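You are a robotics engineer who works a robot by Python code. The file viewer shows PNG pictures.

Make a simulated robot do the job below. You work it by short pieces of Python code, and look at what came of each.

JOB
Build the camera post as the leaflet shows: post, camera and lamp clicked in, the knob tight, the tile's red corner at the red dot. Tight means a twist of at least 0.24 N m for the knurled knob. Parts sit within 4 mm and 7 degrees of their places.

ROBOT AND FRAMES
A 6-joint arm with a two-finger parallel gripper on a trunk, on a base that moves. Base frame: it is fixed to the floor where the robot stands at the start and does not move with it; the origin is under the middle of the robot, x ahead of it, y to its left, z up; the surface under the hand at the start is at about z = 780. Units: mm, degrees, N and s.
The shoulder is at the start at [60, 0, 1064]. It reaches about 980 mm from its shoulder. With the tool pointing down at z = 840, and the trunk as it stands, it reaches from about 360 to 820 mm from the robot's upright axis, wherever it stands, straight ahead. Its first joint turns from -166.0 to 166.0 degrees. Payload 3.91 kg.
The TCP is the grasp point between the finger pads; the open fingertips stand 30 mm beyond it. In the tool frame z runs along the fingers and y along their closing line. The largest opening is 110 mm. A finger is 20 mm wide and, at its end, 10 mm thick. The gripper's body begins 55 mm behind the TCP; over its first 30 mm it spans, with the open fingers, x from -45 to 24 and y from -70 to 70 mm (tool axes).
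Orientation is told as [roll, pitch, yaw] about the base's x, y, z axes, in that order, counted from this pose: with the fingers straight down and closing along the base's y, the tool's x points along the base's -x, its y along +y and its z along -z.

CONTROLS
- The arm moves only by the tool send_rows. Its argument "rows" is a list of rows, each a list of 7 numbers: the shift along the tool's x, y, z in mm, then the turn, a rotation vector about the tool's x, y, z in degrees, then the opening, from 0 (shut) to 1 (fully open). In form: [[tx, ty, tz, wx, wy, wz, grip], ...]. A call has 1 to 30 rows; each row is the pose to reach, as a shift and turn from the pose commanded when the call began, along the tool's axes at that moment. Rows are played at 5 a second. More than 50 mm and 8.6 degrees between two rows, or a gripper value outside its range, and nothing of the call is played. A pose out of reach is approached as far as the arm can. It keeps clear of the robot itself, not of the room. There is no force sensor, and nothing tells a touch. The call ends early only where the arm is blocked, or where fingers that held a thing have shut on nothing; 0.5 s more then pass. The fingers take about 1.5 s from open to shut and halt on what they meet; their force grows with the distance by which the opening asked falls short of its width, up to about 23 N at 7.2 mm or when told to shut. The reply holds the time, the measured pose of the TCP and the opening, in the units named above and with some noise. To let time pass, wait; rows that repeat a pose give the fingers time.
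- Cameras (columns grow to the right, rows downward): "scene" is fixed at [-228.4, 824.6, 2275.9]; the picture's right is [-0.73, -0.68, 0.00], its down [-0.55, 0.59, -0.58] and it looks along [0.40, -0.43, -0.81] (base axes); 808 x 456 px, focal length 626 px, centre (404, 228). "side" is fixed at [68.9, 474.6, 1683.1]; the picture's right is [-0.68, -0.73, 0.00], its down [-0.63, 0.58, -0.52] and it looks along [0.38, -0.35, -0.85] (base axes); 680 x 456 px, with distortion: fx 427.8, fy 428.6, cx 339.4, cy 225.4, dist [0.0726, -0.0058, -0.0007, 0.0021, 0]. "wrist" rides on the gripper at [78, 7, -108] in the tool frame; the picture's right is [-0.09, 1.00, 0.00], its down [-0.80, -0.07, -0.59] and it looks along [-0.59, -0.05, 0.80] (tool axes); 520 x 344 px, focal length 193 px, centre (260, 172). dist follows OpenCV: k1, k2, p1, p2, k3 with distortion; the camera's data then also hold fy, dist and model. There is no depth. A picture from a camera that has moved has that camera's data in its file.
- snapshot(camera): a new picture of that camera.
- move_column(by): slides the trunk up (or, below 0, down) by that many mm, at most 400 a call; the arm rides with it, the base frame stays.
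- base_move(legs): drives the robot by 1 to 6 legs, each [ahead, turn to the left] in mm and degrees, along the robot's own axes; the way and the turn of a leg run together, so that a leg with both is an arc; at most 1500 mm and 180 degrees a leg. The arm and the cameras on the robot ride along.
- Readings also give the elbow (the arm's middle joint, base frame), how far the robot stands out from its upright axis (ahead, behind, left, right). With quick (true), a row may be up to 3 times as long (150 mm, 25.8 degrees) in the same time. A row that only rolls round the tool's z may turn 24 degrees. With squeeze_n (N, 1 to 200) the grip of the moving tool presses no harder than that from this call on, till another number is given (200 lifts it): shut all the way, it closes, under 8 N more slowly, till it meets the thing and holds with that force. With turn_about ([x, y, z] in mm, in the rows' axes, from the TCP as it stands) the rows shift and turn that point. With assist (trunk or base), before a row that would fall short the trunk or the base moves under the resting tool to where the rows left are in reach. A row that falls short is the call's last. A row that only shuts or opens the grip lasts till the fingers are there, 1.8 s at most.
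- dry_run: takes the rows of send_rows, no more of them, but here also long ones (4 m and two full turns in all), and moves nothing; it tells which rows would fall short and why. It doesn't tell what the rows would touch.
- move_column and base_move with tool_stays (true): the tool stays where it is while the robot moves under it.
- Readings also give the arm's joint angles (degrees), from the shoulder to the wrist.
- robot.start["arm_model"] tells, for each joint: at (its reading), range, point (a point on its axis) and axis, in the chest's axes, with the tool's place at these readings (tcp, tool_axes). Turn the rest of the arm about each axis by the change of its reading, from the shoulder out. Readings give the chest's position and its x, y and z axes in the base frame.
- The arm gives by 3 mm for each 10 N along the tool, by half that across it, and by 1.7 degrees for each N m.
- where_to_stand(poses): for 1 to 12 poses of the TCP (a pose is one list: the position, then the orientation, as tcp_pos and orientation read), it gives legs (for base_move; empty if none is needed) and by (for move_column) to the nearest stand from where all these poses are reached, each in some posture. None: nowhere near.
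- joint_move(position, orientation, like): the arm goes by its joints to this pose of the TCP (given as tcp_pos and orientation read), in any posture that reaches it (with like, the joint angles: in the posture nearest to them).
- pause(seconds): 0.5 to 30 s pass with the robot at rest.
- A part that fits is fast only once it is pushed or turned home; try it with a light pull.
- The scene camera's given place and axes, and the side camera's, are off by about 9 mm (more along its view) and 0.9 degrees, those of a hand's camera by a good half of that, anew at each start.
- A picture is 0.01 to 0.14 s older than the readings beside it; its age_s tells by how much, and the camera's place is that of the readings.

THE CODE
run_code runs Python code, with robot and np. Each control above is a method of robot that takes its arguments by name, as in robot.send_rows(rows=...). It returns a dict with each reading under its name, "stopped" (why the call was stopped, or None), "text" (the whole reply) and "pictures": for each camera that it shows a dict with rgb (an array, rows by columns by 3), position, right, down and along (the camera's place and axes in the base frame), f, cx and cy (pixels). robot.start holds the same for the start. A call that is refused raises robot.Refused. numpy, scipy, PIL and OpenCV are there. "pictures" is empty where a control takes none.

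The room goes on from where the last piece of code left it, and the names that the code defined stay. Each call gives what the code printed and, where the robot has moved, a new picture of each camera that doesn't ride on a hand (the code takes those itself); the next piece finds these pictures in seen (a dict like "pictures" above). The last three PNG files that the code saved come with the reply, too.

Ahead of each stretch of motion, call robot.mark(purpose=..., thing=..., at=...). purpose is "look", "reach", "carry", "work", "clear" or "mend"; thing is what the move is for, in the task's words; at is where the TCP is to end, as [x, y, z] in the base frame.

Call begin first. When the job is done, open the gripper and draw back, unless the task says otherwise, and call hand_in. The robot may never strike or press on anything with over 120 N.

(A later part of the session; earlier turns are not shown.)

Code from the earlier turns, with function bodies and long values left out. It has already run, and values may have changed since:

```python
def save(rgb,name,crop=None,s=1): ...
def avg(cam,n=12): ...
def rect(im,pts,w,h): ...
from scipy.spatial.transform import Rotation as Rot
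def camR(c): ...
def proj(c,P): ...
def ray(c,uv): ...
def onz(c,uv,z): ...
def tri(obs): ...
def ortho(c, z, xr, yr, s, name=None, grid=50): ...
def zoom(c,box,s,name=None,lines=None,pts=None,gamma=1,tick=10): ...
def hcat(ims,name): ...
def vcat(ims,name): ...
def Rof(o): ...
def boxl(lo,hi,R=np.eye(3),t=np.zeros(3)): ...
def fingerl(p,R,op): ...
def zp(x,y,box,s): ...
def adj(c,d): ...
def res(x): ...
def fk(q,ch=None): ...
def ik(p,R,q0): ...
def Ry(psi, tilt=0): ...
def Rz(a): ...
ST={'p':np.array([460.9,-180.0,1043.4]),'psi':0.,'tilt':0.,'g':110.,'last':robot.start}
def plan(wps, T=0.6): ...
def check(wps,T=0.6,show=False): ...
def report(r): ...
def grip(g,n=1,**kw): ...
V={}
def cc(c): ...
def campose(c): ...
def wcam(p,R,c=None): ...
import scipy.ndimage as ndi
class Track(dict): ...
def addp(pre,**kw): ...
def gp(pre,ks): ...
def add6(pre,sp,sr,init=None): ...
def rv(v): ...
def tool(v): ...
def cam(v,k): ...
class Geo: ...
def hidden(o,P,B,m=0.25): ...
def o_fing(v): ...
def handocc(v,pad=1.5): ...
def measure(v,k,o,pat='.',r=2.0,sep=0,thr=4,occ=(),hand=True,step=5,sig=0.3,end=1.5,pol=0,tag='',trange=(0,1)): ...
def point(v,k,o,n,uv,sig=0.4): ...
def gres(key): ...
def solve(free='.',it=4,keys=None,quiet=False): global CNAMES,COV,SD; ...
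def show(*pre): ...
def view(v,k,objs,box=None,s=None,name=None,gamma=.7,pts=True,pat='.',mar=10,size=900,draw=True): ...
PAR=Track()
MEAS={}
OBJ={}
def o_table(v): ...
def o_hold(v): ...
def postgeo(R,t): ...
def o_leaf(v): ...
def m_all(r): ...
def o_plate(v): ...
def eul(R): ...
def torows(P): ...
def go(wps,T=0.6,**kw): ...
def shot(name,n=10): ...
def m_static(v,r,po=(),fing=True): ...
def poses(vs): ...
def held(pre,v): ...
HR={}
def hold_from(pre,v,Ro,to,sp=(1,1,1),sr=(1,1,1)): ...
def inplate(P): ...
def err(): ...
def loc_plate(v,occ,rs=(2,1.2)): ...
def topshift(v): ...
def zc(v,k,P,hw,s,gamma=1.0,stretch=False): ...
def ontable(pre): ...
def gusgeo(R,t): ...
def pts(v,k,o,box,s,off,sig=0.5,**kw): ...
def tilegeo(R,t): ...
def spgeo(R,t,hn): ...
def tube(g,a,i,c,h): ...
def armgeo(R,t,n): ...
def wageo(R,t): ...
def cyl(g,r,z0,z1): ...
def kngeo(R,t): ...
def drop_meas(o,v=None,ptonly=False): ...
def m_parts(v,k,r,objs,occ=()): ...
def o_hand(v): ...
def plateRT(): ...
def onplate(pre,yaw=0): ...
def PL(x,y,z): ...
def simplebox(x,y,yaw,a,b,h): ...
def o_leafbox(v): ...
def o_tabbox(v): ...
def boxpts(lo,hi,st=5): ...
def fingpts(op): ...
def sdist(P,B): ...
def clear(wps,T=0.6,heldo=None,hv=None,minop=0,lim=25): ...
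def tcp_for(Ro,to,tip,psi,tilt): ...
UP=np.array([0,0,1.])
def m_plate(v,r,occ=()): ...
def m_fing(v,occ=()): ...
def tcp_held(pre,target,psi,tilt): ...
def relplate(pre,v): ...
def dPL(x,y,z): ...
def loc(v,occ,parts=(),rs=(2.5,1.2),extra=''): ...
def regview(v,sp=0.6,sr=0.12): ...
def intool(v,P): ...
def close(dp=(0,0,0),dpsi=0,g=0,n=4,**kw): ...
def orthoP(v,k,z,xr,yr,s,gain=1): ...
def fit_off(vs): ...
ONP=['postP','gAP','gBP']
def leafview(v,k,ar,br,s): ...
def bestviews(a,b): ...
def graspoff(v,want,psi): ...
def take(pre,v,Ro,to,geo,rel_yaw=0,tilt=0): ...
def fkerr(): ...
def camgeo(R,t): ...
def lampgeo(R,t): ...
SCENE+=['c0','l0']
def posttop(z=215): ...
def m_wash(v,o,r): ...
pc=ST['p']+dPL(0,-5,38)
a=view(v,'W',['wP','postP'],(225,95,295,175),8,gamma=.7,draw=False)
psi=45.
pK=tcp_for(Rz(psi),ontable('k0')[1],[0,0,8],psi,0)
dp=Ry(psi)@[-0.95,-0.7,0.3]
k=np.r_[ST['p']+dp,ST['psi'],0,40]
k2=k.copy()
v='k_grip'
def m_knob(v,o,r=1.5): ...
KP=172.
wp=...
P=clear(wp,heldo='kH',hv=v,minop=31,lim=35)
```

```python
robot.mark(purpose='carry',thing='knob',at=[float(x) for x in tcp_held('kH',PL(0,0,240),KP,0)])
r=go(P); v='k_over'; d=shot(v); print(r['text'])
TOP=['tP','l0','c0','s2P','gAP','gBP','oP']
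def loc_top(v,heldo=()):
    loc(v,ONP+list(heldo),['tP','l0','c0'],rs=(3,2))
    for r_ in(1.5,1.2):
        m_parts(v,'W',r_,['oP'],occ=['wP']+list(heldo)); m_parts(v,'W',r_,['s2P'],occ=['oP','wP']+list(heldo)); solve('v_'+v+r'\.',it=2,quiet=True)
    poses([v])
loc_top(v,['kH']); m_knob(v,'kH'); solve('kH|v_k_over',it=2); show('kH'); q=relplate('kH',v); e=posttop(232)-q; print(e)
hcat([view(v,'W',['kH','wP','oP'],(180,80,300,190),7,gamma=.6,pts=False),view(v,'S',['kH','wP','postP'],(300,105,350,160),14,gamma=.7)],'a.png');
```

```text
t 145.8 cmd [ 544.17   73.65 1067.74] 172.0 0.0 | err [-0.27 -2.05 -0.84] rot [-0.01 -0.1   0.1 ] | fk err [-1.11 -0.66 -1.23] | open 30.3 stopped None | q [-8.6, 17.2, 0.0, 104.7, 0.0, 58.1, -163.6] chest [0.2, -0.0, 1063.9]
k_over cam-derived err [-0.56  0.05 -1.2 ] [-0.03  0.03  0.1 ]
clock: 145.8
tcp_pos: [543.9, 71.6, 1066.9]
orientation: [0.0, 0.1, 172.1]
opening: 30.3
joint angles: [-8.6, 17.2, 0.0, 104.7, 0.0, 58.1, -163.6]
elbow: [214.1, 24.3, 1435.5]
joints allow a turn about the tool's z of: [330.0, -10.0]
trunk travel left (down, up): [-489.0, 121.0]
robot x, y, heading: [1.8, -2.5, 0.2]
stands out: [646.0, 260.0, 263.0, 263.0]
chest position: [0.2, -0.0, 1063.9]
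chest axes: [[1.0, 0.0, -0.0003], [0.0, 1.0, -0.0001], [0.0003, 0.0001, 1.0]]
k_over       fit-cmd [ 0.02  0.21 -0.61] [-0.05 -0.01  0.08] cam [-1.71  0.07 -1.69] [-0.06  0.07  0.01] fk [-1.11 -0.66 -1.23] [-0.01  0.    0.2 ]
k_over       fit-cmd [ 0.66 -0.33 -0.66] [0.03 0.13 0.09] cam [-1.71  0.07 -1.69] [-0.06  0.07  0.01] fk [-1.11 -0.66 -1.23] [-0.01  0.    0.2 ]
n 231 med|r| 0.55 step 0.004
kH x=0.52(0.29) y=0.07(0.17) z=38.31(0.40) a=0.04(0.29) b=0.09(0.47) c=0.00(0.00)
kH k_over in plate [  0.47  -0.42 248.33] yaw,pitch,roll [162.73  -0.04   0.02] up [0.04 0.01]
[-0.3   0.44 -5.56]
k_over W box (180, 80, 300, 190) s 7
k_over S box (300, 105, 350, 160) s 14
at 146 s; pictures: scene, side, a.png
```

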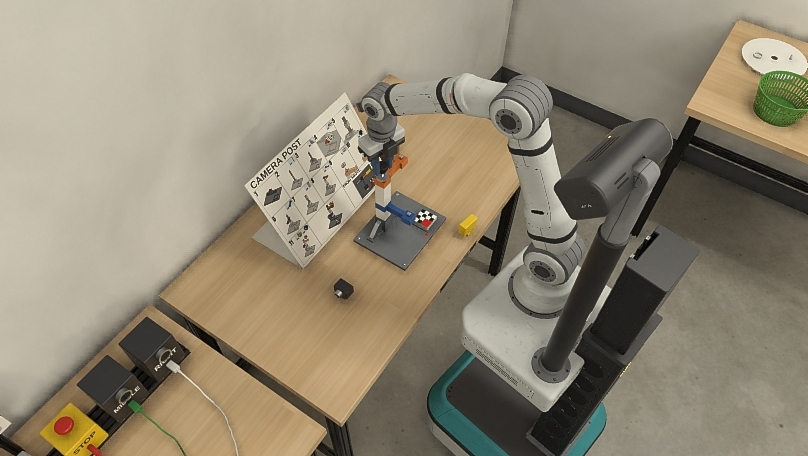

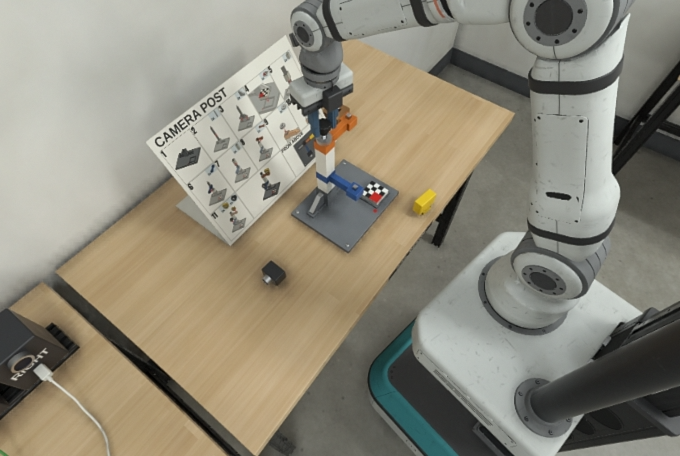

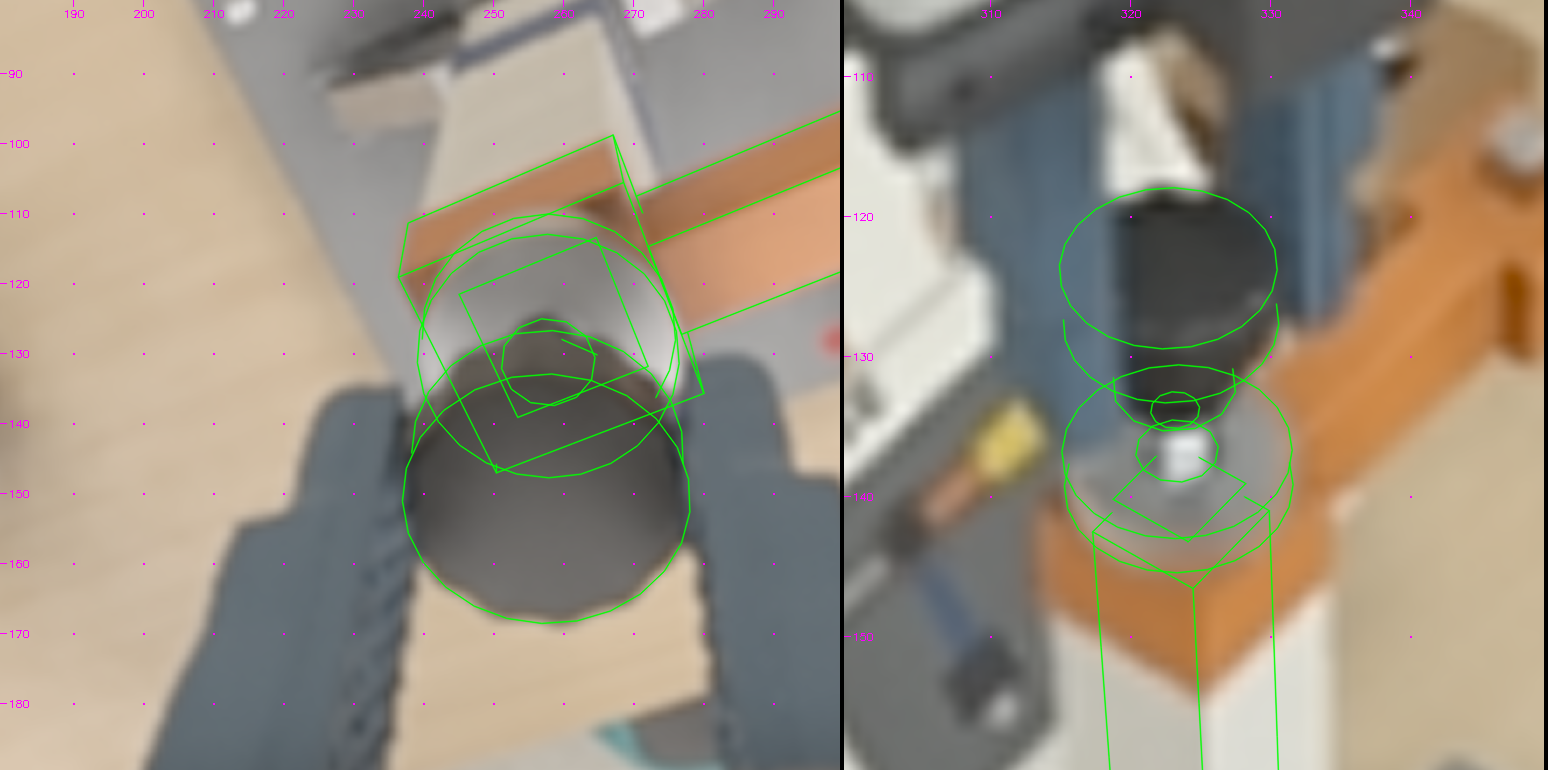

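```python
p=ST['p'].copy()
r=go([dict(p=p+dPL(-0.2,0.3,-9.5),v=18)],T=0.4)
v='k_on'; d=shot(v); loc_top(v,['kH']); q=relplate('kH',v)
hcat([view(v,'W',['kH'],(200,80,300,190),7,gamma=.6,pts=False),view(v,'S',['kH'],(300,105,350,160),14,gamma=.7,draw=False)],'a.png');
```

```text
t 146.9 cmd [ 543.92   73.92 1058.24] 172.0 0.0 | err [ 0.48  0.28 -0.04] rot [-0.11 -0.09  0.1 ] | fk err [-0.95 -0.56 -0.05] | open 30.3 stopped None | q [-8.7, 17.7, 0.0, 105.4, -0.1, 56.8, -163.4] chest [0.1, -0.2, 1063.9]
k_on cam-derived err [-0.4   0.07  0.58] [-0.12 -0.01  0.07]
k_on         fit-cmd [-0.1   0.36  0.4 ] [-0.15 -0.03  0.05] cam [-2.19 -0.07  1.2 ] [-0.16  0.08 -0.01] fk [-0.95 -0.56 -0.05] [-0.07 -0.11  0.15]
k_on         fit-cmd [ 0.56 -0.21  0.21] [-0.05  0.13  0.06] cam [-2.19 -0.07  1.2 ] [-0.16  0.08 -0.01] fk [-0.95 -0.56 -0.05] [-0.07 -0.11  0.15]
kH k_on in plate [  0.19  -0.04 239.7 ] yaw,pitch,roll [162.69  -0.03   0.1 ] up [0.06 0.09]
k_on W box (200, 80, 300, 190) s 7
k_on S box (300, 105, 350, 160) s 14
at 147 s; pictures: scene, side, a.png
```

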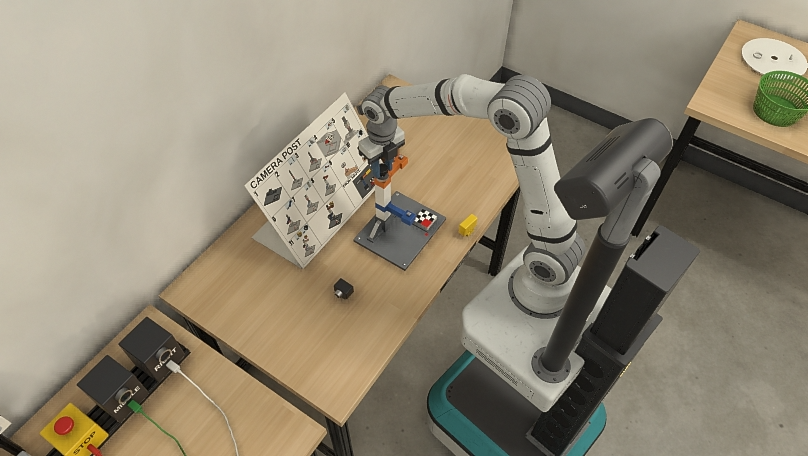

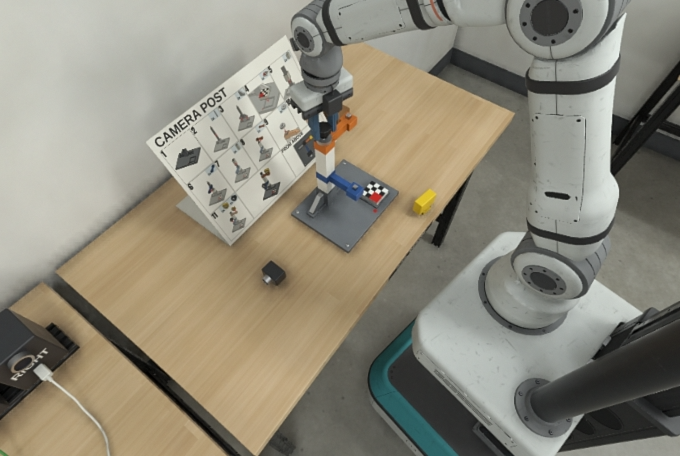

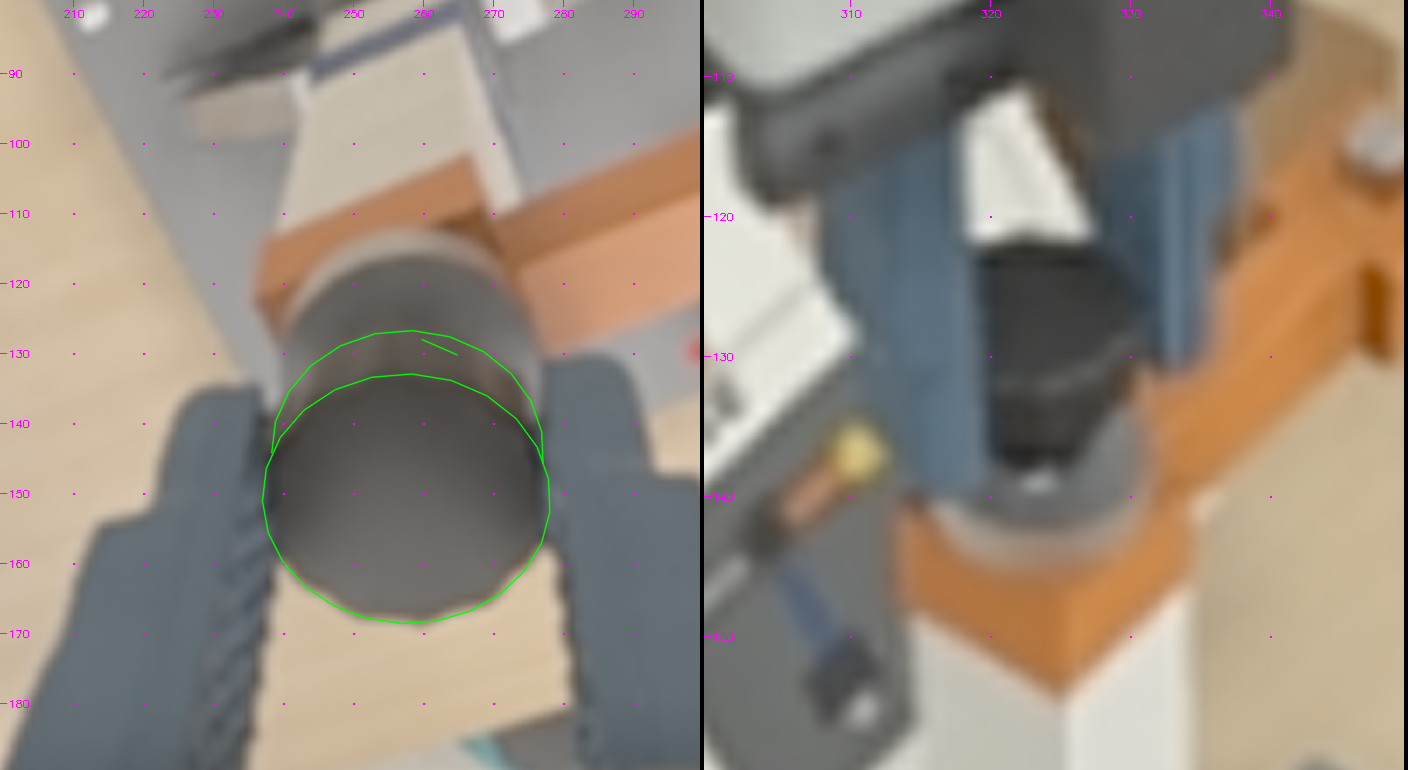

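```python
def lag():
    r=ST['last']; R=Ry(ST['psi'],ST['tilt']); a=Rot.from_matrix(Rof(r['orientation'])@R.T).as_rotvec(degrees=True)[2]; b=Rot.from_matrix(fk(r['joint angles'])[1]@R.T).as_rotvec(degrees=True)[2]; return round(a,2),round(b,2)
def turn(dpsi,dz=0,w=100,off=0.5,T=0.4):
    P=plan([dict(p=ST['p']+[0,0,dz],psi=ST['psi']+dpsi,w=w)],T); o=np.array([off,0,0.])
    for k in P: k[:3]+=Ry(ST['psi'])@o-Ry(k[3])@o
    return P
robot.mark(purpose='work',thing='knob',at=[float(x) for x in ST['p']-UP*6])
P=turn(-160,-1.0); P[:,2]-=np.minimum(np.arange(1,len(P)+1),2)*0.6
try: r=go(P)
except robot.Refused as ex: print('refused',ex)
else:
    print('lag',lag()); v='k_t1'; d=shot(v); loc_top(v,['kH']); q=relplate('kH',v)
    hcat([view(v,'W',['kH'],(200,80,300,190),7,gamma=.6,pts=False),view(v,'S',['kH'],(300,105,350,160),14,gamma=.7,draw=False)],'a.png');
```

```text
t 149.5 cmd [ 544.91   73.95 1056.04] 12.0 0.0 | err [ 0.39 -0.95  1.36] rot [-0.02  0.1   0.1 ] | fk err [-0.4  -1.13  1.04] | open 30.3 stopped None | q [-8.6, 18.1, 0.0, 105.0, -0.1, 57.0, -3.4] chest [-0.3, -0.2, 1063.9]
lag (np.float64(0.1), np.float64(0.05))
k_t1 cam-derived err [ 0.33 -0.08  1.33] [0.04 0.03 0.01]
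k_t1         fit-cmd [ 0.21 -0.3   1.84] [ 0.03 -0.06  0.03] cam [0.   0.86 1.31] [ 0.18 -0.03 -0.04] fk [-0.4  -1.13  1.04] [-0.1   0.09  0.05]
k_t1         fit-cmd [ 0.38 -0.35  1.98] [ 0.03 -0.04  0.04] cam [0.   0.86 1.31] [ 0.18 -0.03 -0.04] fk [-0.4  -1.13  1.04] [-0.1   0.09  0.05]
kH k_t1 in plate [  0.09   0.03 239.27] yaw,pitch,roll [2.68 0.05 0.06] up [ 0.05 -0.06]
k_t1 W box (200, 80, 300, 190) s 7
k_t1 S box (300, 105, 350, 160) s 14
at 149 s; pictures: scene, side, a.png
```

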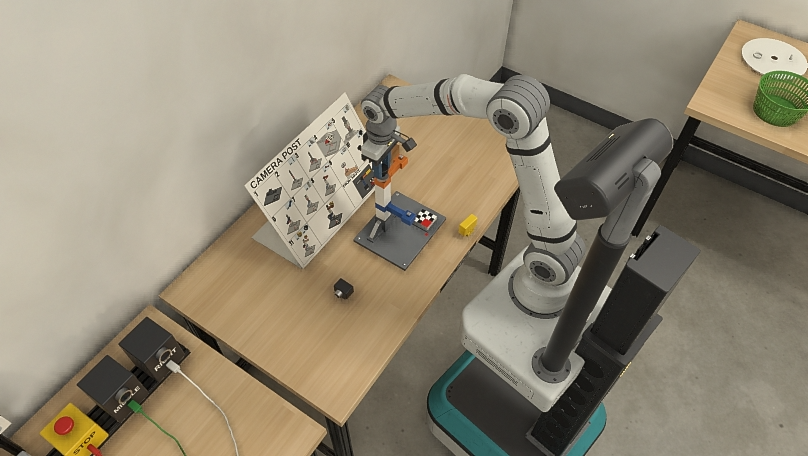

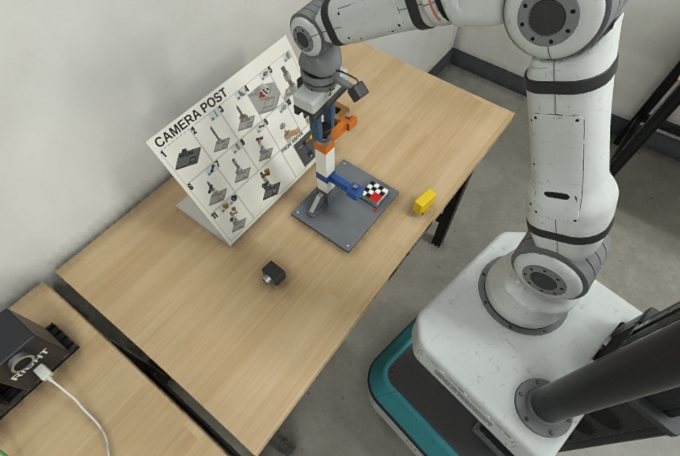

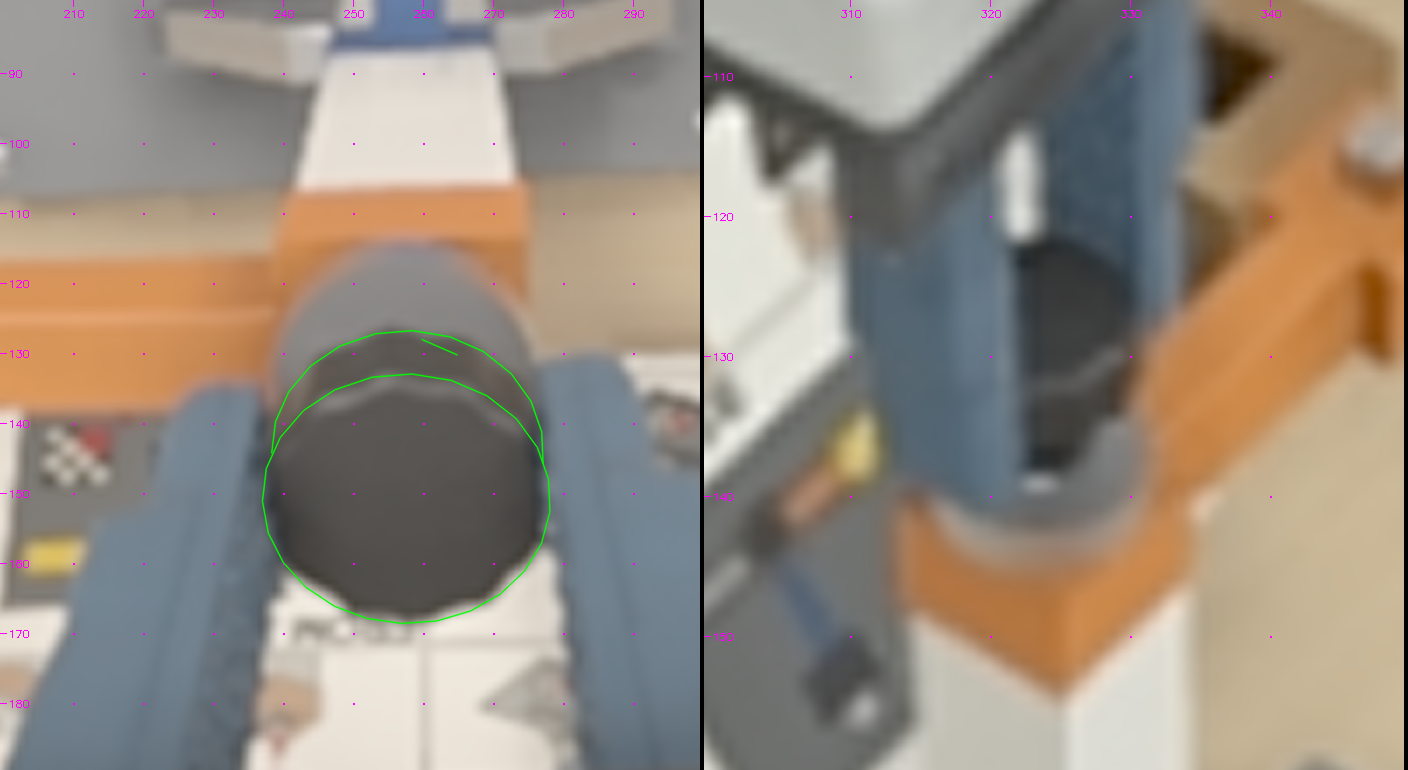

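```python
r=go(turn(-168,-0.6)); print('lag',lag()); v='k_t2'; d=shot(v); loc_top(v,['kH']); q=relplate('kH',v)
hcat([view(v,'W',['kH'],(200,80,300,190),7,gamma=.6,pts=False),view(v,'S',['kH'],(300,105,350,160),14,gamma=.7,draw=False)],'a.png');
def ktop(v):
    pr=V[v]['S']['rgb'][114:130,321:325].mean((1,2)); f=np.interp(np.arange(0,15,.01),np.arange(16),pr); lo=pr[-3:].mean(); i=np.argmin(np.diff(pr)); hi=pr[max(i-2,0):i].mean(); j=np.where(f>(lo+hi)/2)[0].max(); return round(114+j*.01,2),round(float(hi))
print([ (x,ktop(x)) for x in('k_over','k_on','k_t1','k_t2')])
```

```text
t 152.0 cmd [ 543.96   73.64 1055.44] -156.0 0.0 | err [-1.26  0.16  0.56] rot [-0.08  0.18  0.1 ] | fk err [-0.8  -0.94  1.34] | open 30.3 stopped None | q [-8.6, 18.0, 0.0, 105.2, -0.1, 57.0, 164.6] chest [-0.4, -0.1, 1063.9]
lag (np.float64(0.1), np.float64(0.05))
k_t2 cam-derived err [-0.25 -0.59  1.42] [-0.24  0.17 -0.  ]
k_t2         fit-cmd [-0.   -0.4   1.75] [-0.15  0.11  0.16] cam [-1.56 -1.62  1.01] [-0.36  0.16 -0.06] fk [-0.8  -0.94  1.34] [-0.12  0.19  0.05]
k_t2         fit-cmd [ 0.33 -0.34  1.79] [-0.17  0.19  0.17] cam [-1.56 -1.62  1.01] [-0.36  0.16 -0.06] fk [-0.8  -0.94  1.34] [-0.12  0.19  0.05]
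kH k_t2 in plate [ -0.07  -0.19 238.48] yaw,pitch,roll [-165.2    -0.15    0.11] up [0.11 0.15]
k_t2 W box (200, 80, 300, 190) s 7
k_t2 S box (300, 105, 350, 160) s 14
code78:5: RuntimeWarning: Mean of empty slice.
  pr=V[v]['S']['rgb'][114:130,321:325].mean((1,2)); f=np.interp(np.arange(0,15,.01),np.arange(16),pr); lo=pr[-3:].mean(); i=np.argmin(np.diff(pr)); hi=pr[max(i-2,0):i].mean(); j=np.where(f>(lo+hi)/2)[0].max(); return round(114+j*.01,2),round(float(hi))
numpy/_core/_methods.py:144: RuntimeWarning: invalid value encountered in divide
  ret = ret.dtype.type(ret / rcount)
Traceback (most recent call last):
  File "code78", line 6, in <module>
    print([ (x,ktop(x)) for x in('k_over','k_on','k_t1','k_t2')])
               ~~~~^^^
  File "code78", line 5, in ktop
    pr=V[v]['S']['rgb'][114:130,321:325].mean((1,2)); f=np.interp(np.arange(0,15,.01),np.arange(16),pr); lo=pr[-3:].mean(); i=np.argmin(np.diff(pr)); hi=pr[max(i-2,0):i].mean(); j=np.where(f>(lo+hi)/2)[0].max(); return round(114+j*.01,2),round(float(hi))
                                                                                                                                                                                    ~~~~~~~~~~~~~~~~~~~~~~~~~~~~^^
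ValueError: zero-size array to reduction operation maximum which has no identity
at 152 s; pictures: scene, side, a.png
```

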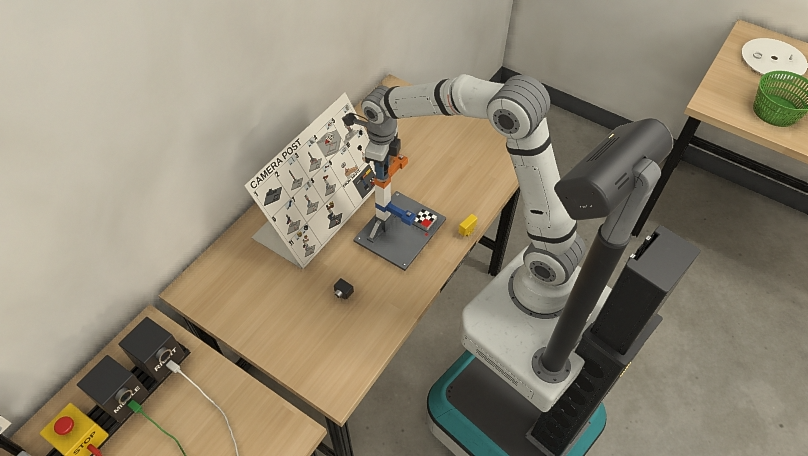

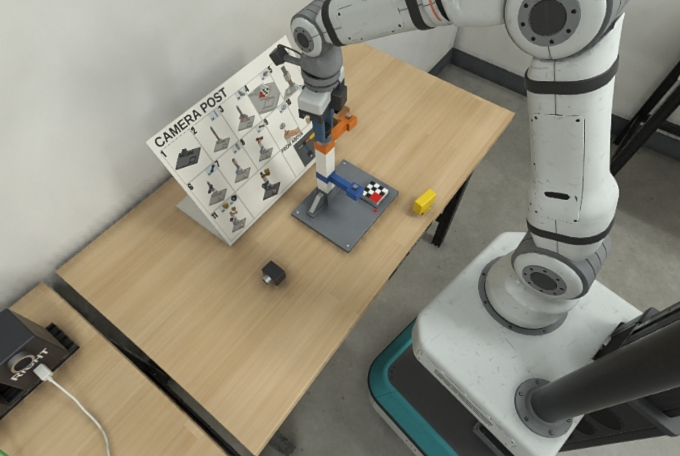

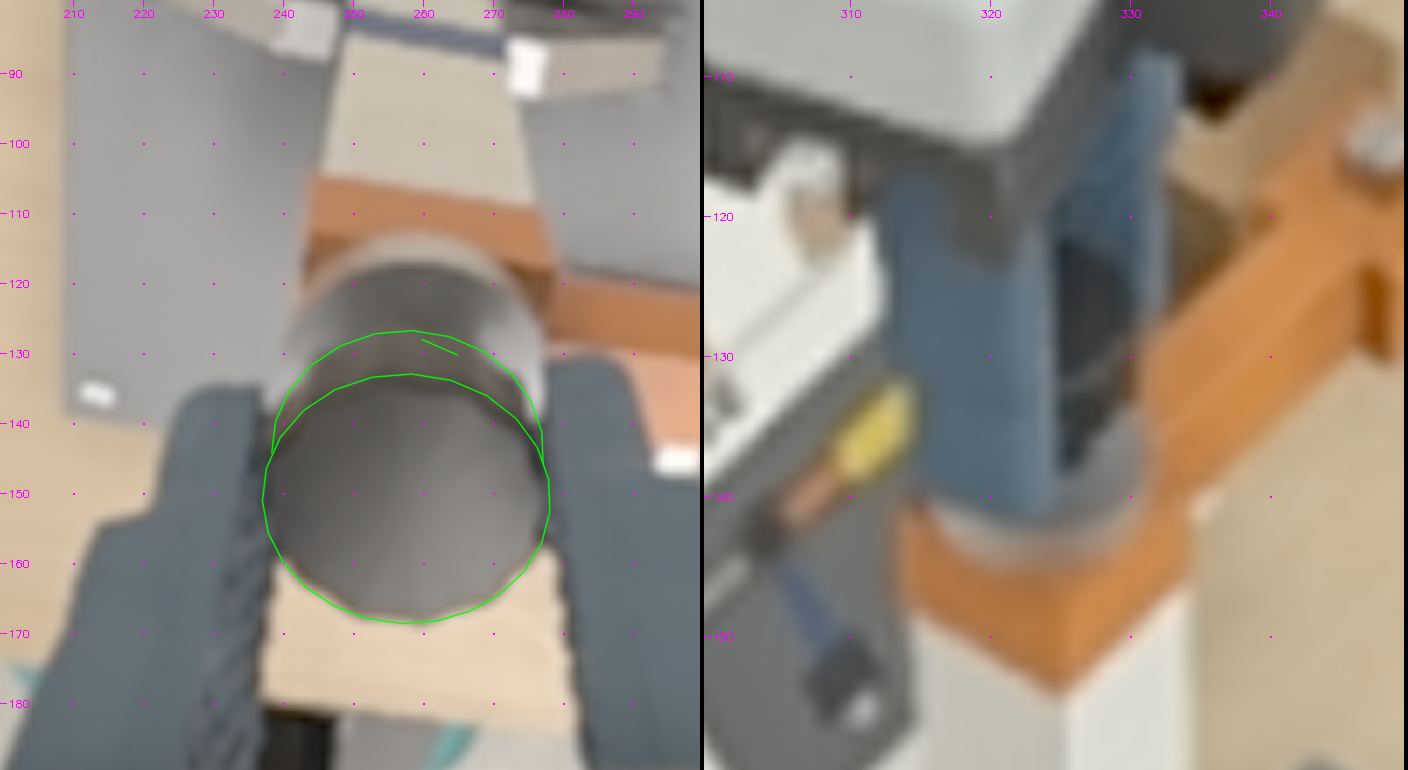

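```python
KC=np.array([544.5,73.8]); KZ=[]
def knobz(v):
    pre='kP'+v; addp(pre,x=(0.17,.15),y=(0.0,.15),z=(KZ[-1][1]-0.5 if KZ else 237.5,2),a=(0,0),b=(0,0),c=(0,0)); OBJ[pre]=lambda vv:kngeo(*onplate(pre,0))
    loc_top(v,[pre])
    for r_ in(2,1.2): m_knob(v,pre,r_); solve(pre+r'\.',it=2,quiet=True)
    KZ.append((v,PAR[pre+'.z'])); print(v,'knob z %.2f'%PAR[pre+'.z'],'tcp in plate',inplate(tool(v)[0])); return pre
def rewind(to=172.,sq=14):
    grip(44)
    ST['g']=44.; P=plan([dict(p=np.r_[KC,ST['p'][2]],psi=to,w=115)],0.4); k=P[-1].copy(); k[5]=0
    return go(np.vstack([P,k,k,k,k]),squeeze_n=sq)
for i in(3,4):
    r=rewind(); assert 28<r['opening']<33 and not r['stopped']
    r=go(turn(-328,-1.15,off=0)); L=lag(); print('lag',L); v='k_t%d'%i; d=shot(v); pre=knobz(v)
    if r['stopped'] or np.mean(L)>0.35: break
hcat([view(v,'W',[pre],(200,80,300,190),7,gamma=.6,pts=False),view(v,'S',[pre],(300,105,350,160),14,gamma=.7,draw=False)],'a.png');
```

```text
t 152.9 cmd [ 543.96   73.64 1055.44] -156.0 0.0 | err [-0.56 -0.94 -0.14] rot [-0.08  0.18  0.1 ] | fk err [-0.36 -0.93 -0.09] | open 44.3 stopped None | q [-8.6, 18.1, 0.0, 105.3, -0.1, 56.8, 164.6] chest [-0.0, -0.1, 1063.9]
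t 158.2 cmd [ 544.5    73.8  1055.44] 172.0 0.0 | err [-1.2  -1.   -0.44] rot [-0.2   0.03 -0.  ] | fk err [-1.18 -0.88 -1.24] | open 30.4 stopped None | q [-8.7, 18.1, 0.0, 105.5, -0.3, 56.5, -163.2] chest [-0.0, -0.1, 1063.9]
t 162.4 cmd [ 544.5    73.8  1054.29] -156.0 0.0 | err [-0.4  -0.8  -0.09] rot [-0.08  0.18 -0.2 ] | fk err [-0.55 -0.24 -0.65] | open 30.4 stopped None | q [-8.7, 18.3, 0.0, 105.3, -0.1, 56.6, 164.9] chest [-0.2, -0.2, 1063.9]
lag (np.float64(-0.2), np.float64(-0.15))
k_t3 cam-derived err [-0.    0.28 -0.07] [-0.26  0.21 -0.22]
k_t3         fit-cmd [ 0.07 -0.12 -0.26] [-0.15  0.13 -0.08] cam [-0.72 -0.05  0.46] [-0.4   0.23 -0.3 ] fk [-0.55 -0.24 -0.65] [-0.12  0.19 -0.15]
k_t3         fit-cmd [ 0.39 -0.14 -0.18] [-0.16  0.21 -0.07] cam [-0.72 -0.05  0.46] [-0.4   0.23 -0.3 ] fk [-0.55 -0.24 -0.65] [-0.12  0.19 -0.15]
k_t3 knob z 237.67 tcp in plate [  0.2    0.09 273.67]
t 163.1 cmd [ 544.5    73.8  1054.29] -156.0 0.0 | err [-0.2  -0.7  -0.29] rot [-0.08  0.18  0.3 ] | fk err [-0.88 -1.08 -1.22] | open 43.6 stopped None | q [-8.6, 18.3, 0.0, 105.4, -0.1, 56.6, 164.4] chest [-0.0, -0.1, 1063.9]
t 168.4 cmd [ 544.5    73.8  1054.29] 172.0 0.0 | err [-0.4  -0.5  -0.49] rot [-0.38  0.15  0.  ] | fk err [-1.18 -0.53 -0.94] | open 30.2 stopped None | q [-8.8, 18.2, 0.0, 105.5, -0.4, 56.5, -163.0] chest [0.1, -0.3, 1063.9]
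t 172.7 cmd [ 544.5    73.8  1053.14] -156.0 0.0 | err [-0.4  -1.6  -1.34] rot [ 0.05  0.13 -0.1 ] | fk err [-0.08 -1.22 -0.65] | open 30.2 stopped None | q [-8.5, 18.3, 0.0, 105.5, 0.1, 56.2, 164.6] chest [-0.0, -0.1, 1063.9]
lag (np.float64(-0.1), np.float64(-0.16))
k_t4 cam-derived err [ 0.47 -0.49 -0.7 ] [-0.01  0.1  -0.21]
k_t4         fit-cmd [ 0.33 -0.39 -0.66] [ 0.06  0.08 -0.03] cam [-1.34 -0.42 -1.67] [-0.09  0.19 -0.25] fk [-0.08 -1.22 -0.65] [ 0.08  0.01 -0.16]
k_t4         fit-cmd [ 0.6  -0.23 -0.65] [ 0.04  0.14 -0.03] cam [-1.34 -0.42 -1.67] [-0.09  0.19 -0.25] fk [-0.08 -1.22 -0.65] [ 0.08  0.01 -0.16]
k_t4 knob z 236.68 tcp in plate [  0.39  -0.03 272.05]
k_t4 W box (200, 80, 300, 190) s 7
k_t4 S box (300, 105, 350, 160) s 14
at 173 s; pictures: scene, side, a.png
```

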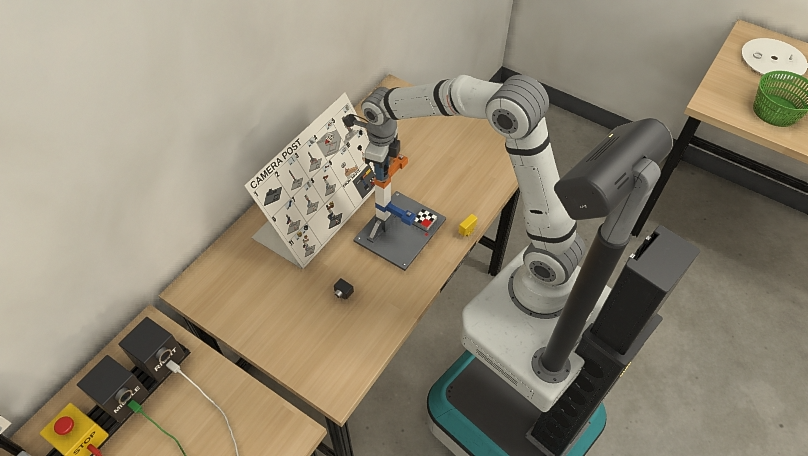

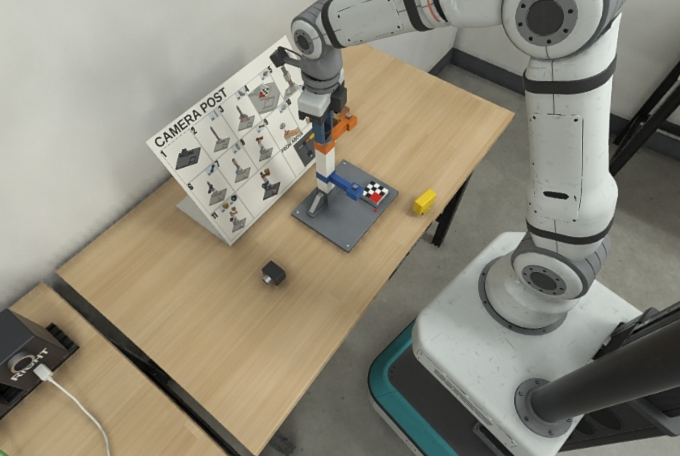

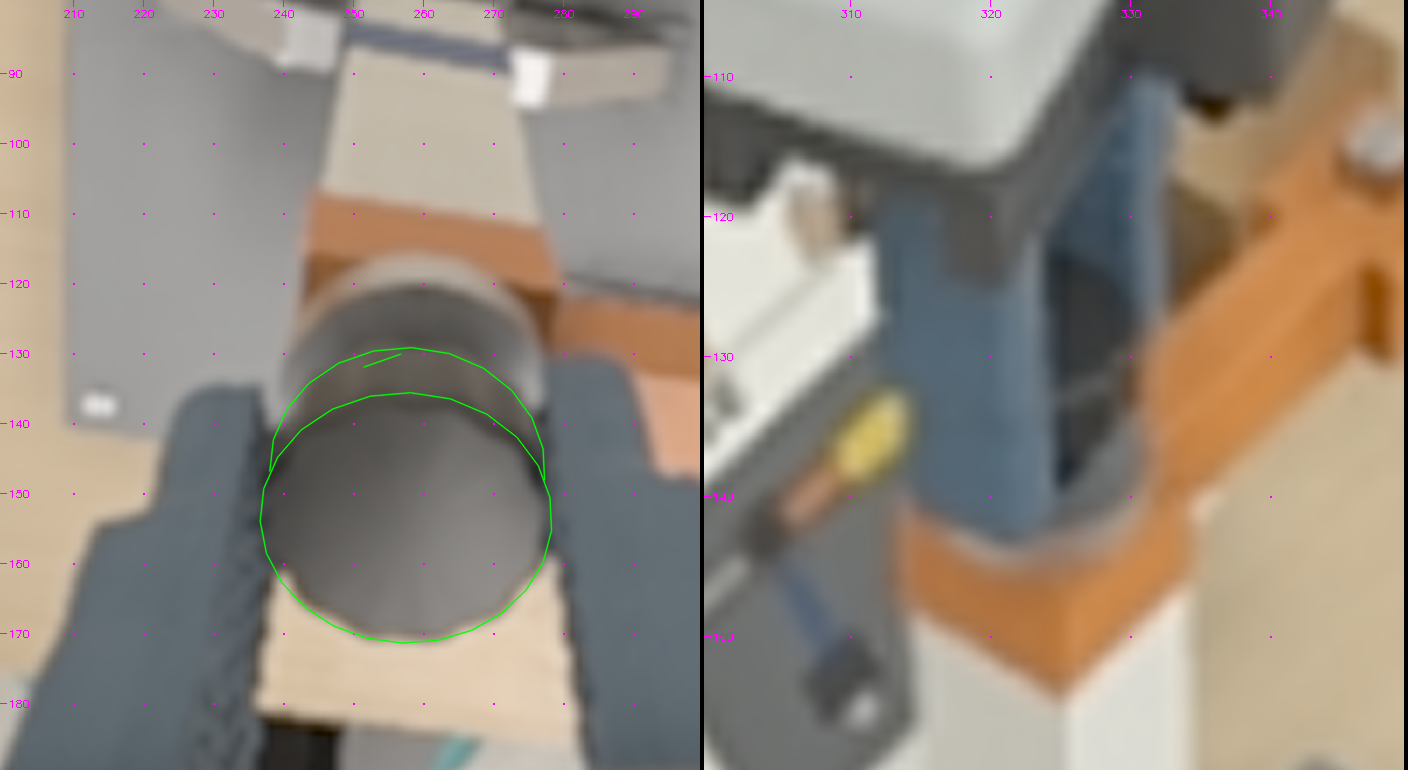

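```python
def lobes(v,kz):
    # phase (deg, mod 30) of the lobes on the far rim, in the hand's own frame
    c=cam(v,'W'); p,R=tool(v); ctr=PL(0.17,0,kz+PAR['kn.h']); A=np.radians(np.arange(125,236,1.5)); rr=np.arange(13,18.5,.05); rad=[]
    im=c['rgb'].mean(2)
    for a in A:
        dv=R@[np.cos(a),np.sin(a),0]; uv=proj(c,ctr+rr[:,None]*dv); f=ndi.map_coordinates(im,[uv[:,1],uv[:,0]],order=1); h=(f[:10].mean()+f[-10:].mean())/2; rad.append(rr[np.argmax(f>h)])
    M=np.c_[np.ones_like(A),np.cos(A),np.sin(A),np.cos(12*A),np.sin(12*A)]; x=np.linalg.lstsq(M,np.array(rad),rcond=None)[0]
    return round(float(np.degrees(np.arctan2(x[4],x[3]))/12%30),1),round(float(np.hypot(x[3],x[4])),2)
print([(x,lobes(x,z)) for x,z in(('k_on',239.7),('k_t1',239.3),('k_t2',238.5),('k_t3',237.7),('k_t4',236.7))])
def stroke(i,dpsi=-328):
    global r,v,pre
    r=rewind(); assert 28<r['opening']<33 and not r['stopped']
    d=shot('k_g%d'%i); l0=lobes('k_g%d'%i,KZ[-1][1])
    r=go(turn(dpsi,dpsi/328*1.0,off=0)); L=lag(); v='k_t%d'%i; d=shot(v); pre=knobz(v); l1=lobes(v,KZ[-1][1]); print('lag',L,'lobes',l0,l1)
    return r['stopped'] or np.mean(L)>0.3 or abs((l1[0]-l0[0]+15)%30-15)>2
done=stroke(5)
if not done: done=stroke(6)
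hcat([view(v,'W',[pre],(200,80,300,190),7,gamma=.6,pts=False),view(v.replace('_t','_g'),'S',[pre],(300,105,350,160),14,gamma=.7,draw=False)],'a.png');
```

```text
[('k_on', (27.9, 0.37)), ('k_t1', (28.0, 0.39)), ('k_t2', (27.4, 0.37)), ('k_t3', (25.3, 0.4)), ('k_t4', (22.7, 0.38))]
t 173.2 cmd [ 544.5    73.8  1053.14] -156.0 0.0 | err [-0.2  -1.6  -1.64] rot [ 0.05  0.13 -0.1 ] | fk err [ 0.02 -1.22 -0.65] | open 44.9 stopped None | q [-8.5, 18.3, 0.0, 105.5, 0.1, 56.2, 164.6] chest [0.1, -0.1, 1063.9]
t 178.5 cmd [ 544.5    73.8  1053.14] 172.0 0.0 | err [-0.6  -1.1  -1.54] rot [-0.5   0.07  0.3 ] | fk err [-0.95 -0.52 -1.22] | open 30.2 stopped None | q [-8.8, 18.3, 0.0, 105.6, -0.4, 56.3, -163.2] chest [0.3, -0.3, 1063.9]
k_g5 cam-derived err [-0.38  0.17 -0.85] [-0.45  0.19  0.18]
t 182.7 cmd [ 544.5    73.8  1052.14] -156.0 0.0 | err [ 0.1   0.8  -0.64] rot [-0.07  0.41  0.1 ] | fk err [-0.44 -0.34 -0.78] | open 30.2 stopped None | q [-8.7, 18.5, 0.0, 105.4, -0.1, 56.4, 164.7] chest [-0.1, -0.3, 1063.9]
k_t5 cam-derived err [ 0.11  0.17 -0.83] [-0.21  0.34 -0.03]
k_t5         fit-cmd [ 0.27 -0.02 -0.8 ] [-0.18  0.26  0.06] cam [-1.26 -0.18 -2.22] [-0.29  0.39 -0.12] fk [-0.44 -0.34 -0.78] [-0.13  0.28  0.05]
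k_t5         fit-cmd [ 0.65 -0.   -0.72] [-0.19  0.35  0.06] cam [-1.26 -0.18 -2.22] [-0.29  0.39 -0.12] fk [-0.44 -0.34 -0.78] [-0.13  0.28  0.05]
k_t5 knob z 235.50 tcp in plate [  0.47   0.19 270.98]
lag (np.float64(0.1), np.float64(0.05)) lobes (21.8, 0.35) (21.7, 0.43)
t 183.2 cmd [ 544.5    73.8  1052.14] -156.0 0.0 | err [0.2  0.1  0.46] rot [-0.12  0.27 -0.1 ] | fk err [-0.04 -0.09 -0.11] | open 43.4 stopped None | q [-8.7, 18.5, 0.0, 105.3, -0.1, 56.5, 164.8] chest [-0.0, -0.1, 1064.0]
t 188.5 cmd [ 544.5    73.8  1052.14] 172.0 0.0 | err [-0.2  -0.8  -1.74] rot [-0.31 -0.06  0.3 ] | fk err [-0.83 -0.52 -1.65] | open 30.4 stopped None | q [-8.7, 18.4, 0.0, 105.7, -0.2, 56.0, -163.5] chest [-0.0, -0.1, 1063.9]
k_g6 cam-derived err [-0.28  0.26 -1.47] [-0.23  0.17  0.21]
t 192.7 cmd [ 544.5    73.8  1051.14] -156.0 0.0 | err [ 0.2  -0.5  -0.14] rot [-0.17  0.14  0.2 ] | fk err [-0.15 -0.07 -1.21] | open 30.8 stopped None | q [-8.8, 18.6, 0.0, 105.5, -0.3, 56.2, 164.7] chest [0.2, -0.3, 1063.9]
k_t6 cam-derived err [ 0.4   0.47 -0.6 ] [-0.35  0.23  0.19]
k_t6         fit-cmd [ 0.79  0.55 -0.29] [-0.27  0.13  0.23] cam [-1.29  0.18 -0.01] [-0.41  0.2   0.13] fk [-0.15 -0.07 -1.21] [-0.3   0.26  0.26]
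k_t6         fit-cmd [ 1.43  0.69 -0.46] [-0.3   0.27  0.23] cam [-1.29  0.18 -0.01] [-0.41  0.2   0.13] fk [-0.15 -0.07 -1.21] [-0.3   0.26  0.26]
k_t6 knob z 234.95 tcp in plate [  1.36   0.74 270.24]
lag (np.float64(0.2), np.float64(0.26)) lobes (20.6, 0.4) (15.8, 0.38)
k_t6 W box (200, 80, 300, 190) s 7
k_g6 S box (300, 105, 350, 160) s 14
at 193 s; pictures: scene, side, a.png
```

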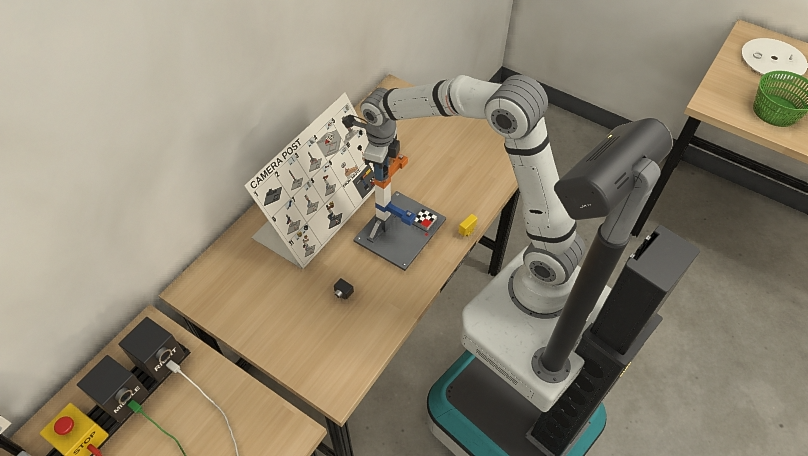

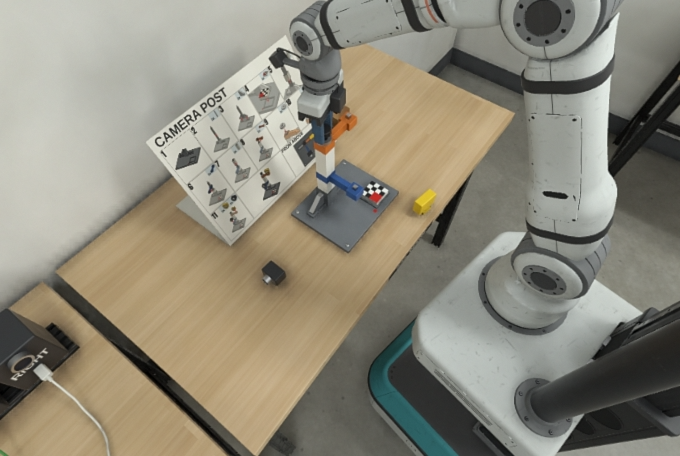

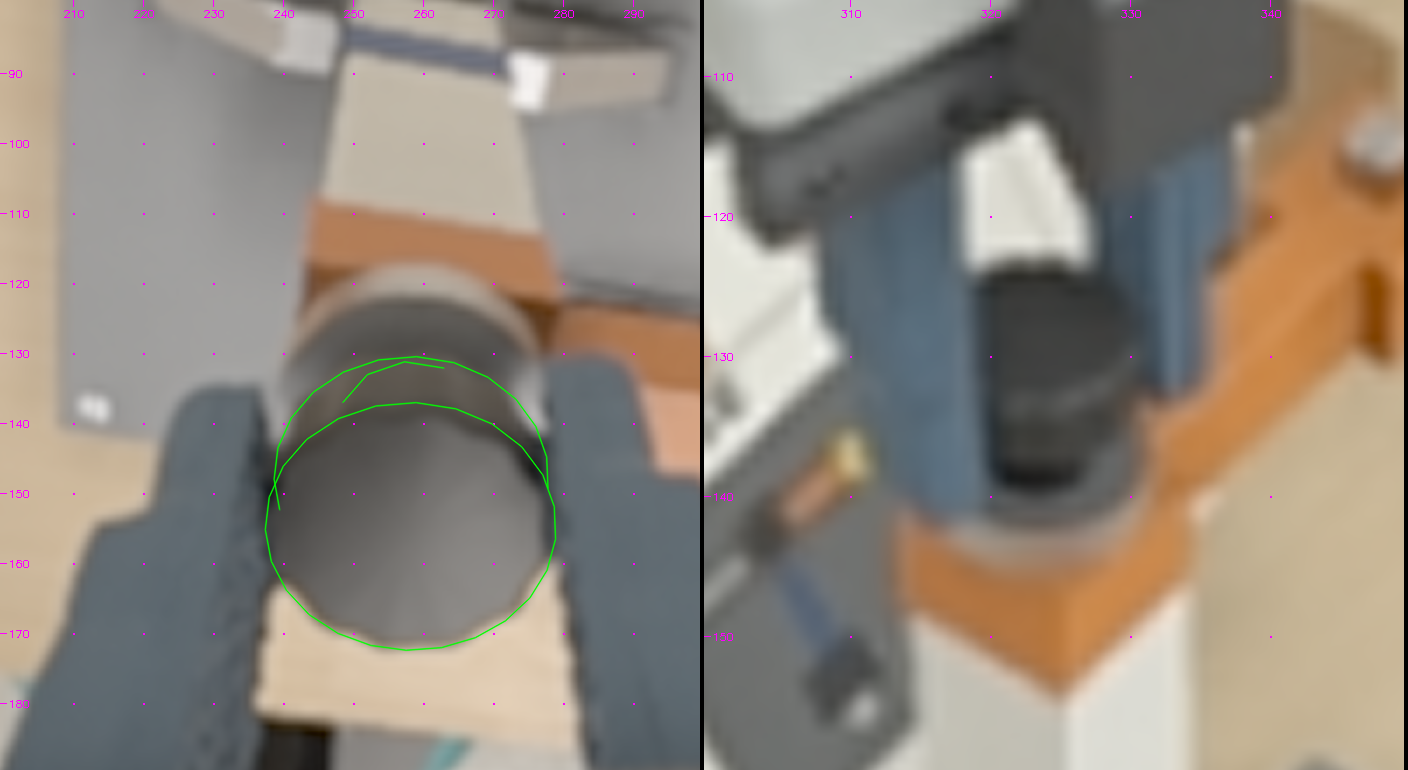

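```python
r=rewind(-50.,sq=200); d=shot('k_g7'); l0=lobes('k_g7',235); print('lag',lag(),'lobes',l0)
for j in range(2):
    r=go(turn(-20,0,w=35,off=0,T=0.2)); v='k_t7_%d'%j; d=shot(v); l1=lobes(v,235); print('lag',lag(),'lobes',l1,'slip',round((l0[0]-l1[0]+5)%30-5,1)); l0=l1
    if r['stopped'] or np.mean(lag())>0.9: break
```

```text
t 193.2 cmd [ 544.5    73.8  1051.14] -156.0 0.0 | err [-0.2  -0.1   0.06] rot [-0.17  0.14  0.2 ] | fk err [-0.45 -0.47 -0.93] | open 44.7 stopped None | q [-8.7, 18.5, 0.0, 105.6, -0.2, 56.1, 164.7] chest [0.1, -0.1, 1063.9]
t 196.3 cmd [ 544.5    73.8  1051.14] -50.0 0.0 | err [-0.3   0.3  -0.24] rot [-0.21  0.09  0.1 ] | fk err [-0.7   0.02 -1.5 ] | open 30.6 stopped None | q [-8.8, 18.5, 0.0, 105.7, -0.3, 55.9, 58.8] chest [-0.1, -0.2, 1063.9]
k_g7 cam-derived err [ 0.23  0.78 -0.97] [-0.25 -0.06  0.1 ]
lag (np.float64(0.1), np.float64(0.16)) lobes (29.1, 0.36)
t 197.5 cmd [ 544.5    73.8  1051.14] -70.0 0.0 | err [-1.2   0.3  -1.34] rot [-0.29  0.21  0.6 ] | fk err [-0.64  0.11 -0.93] | open 30.6 stopped None | q [-8.8, 18.5, 0.0, 105.6, -0.3, 56.1, 78.3] chest [-0.0, -0.1, 1063.9]
k_t7_0 cam-derived err [-0.02  0.51 -0.29] [-0.32  0.06  0.61]
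lag (np.float64(0.6), np.float64(0.66)) lobes (16.3, 0.32) slip 12.8
t 198.5 cmd [ 544.5    73.8  1051.14] -90.0 0.0 | err [-0.1  -0.8  -1.04] rot [-0.1 -0.   0.7] | fk err [-1.  -0.3 -1.5] | open 30.6 stopped None | q [-8.7, 18.5, 0.0, 105.7, -0.1, 56.0, 98.0] chest [-0.1, -0.2, 1063.9]
k_t7_1 cam-derived err [ 0.09  0.05 -1.22] [-0.18  0.03  0.69]
lag (np.float64(0.7), np.float64(0.75)) lobes (26.0, 0.28) slip 20.3
at 199 s; pictures: scene, side
```

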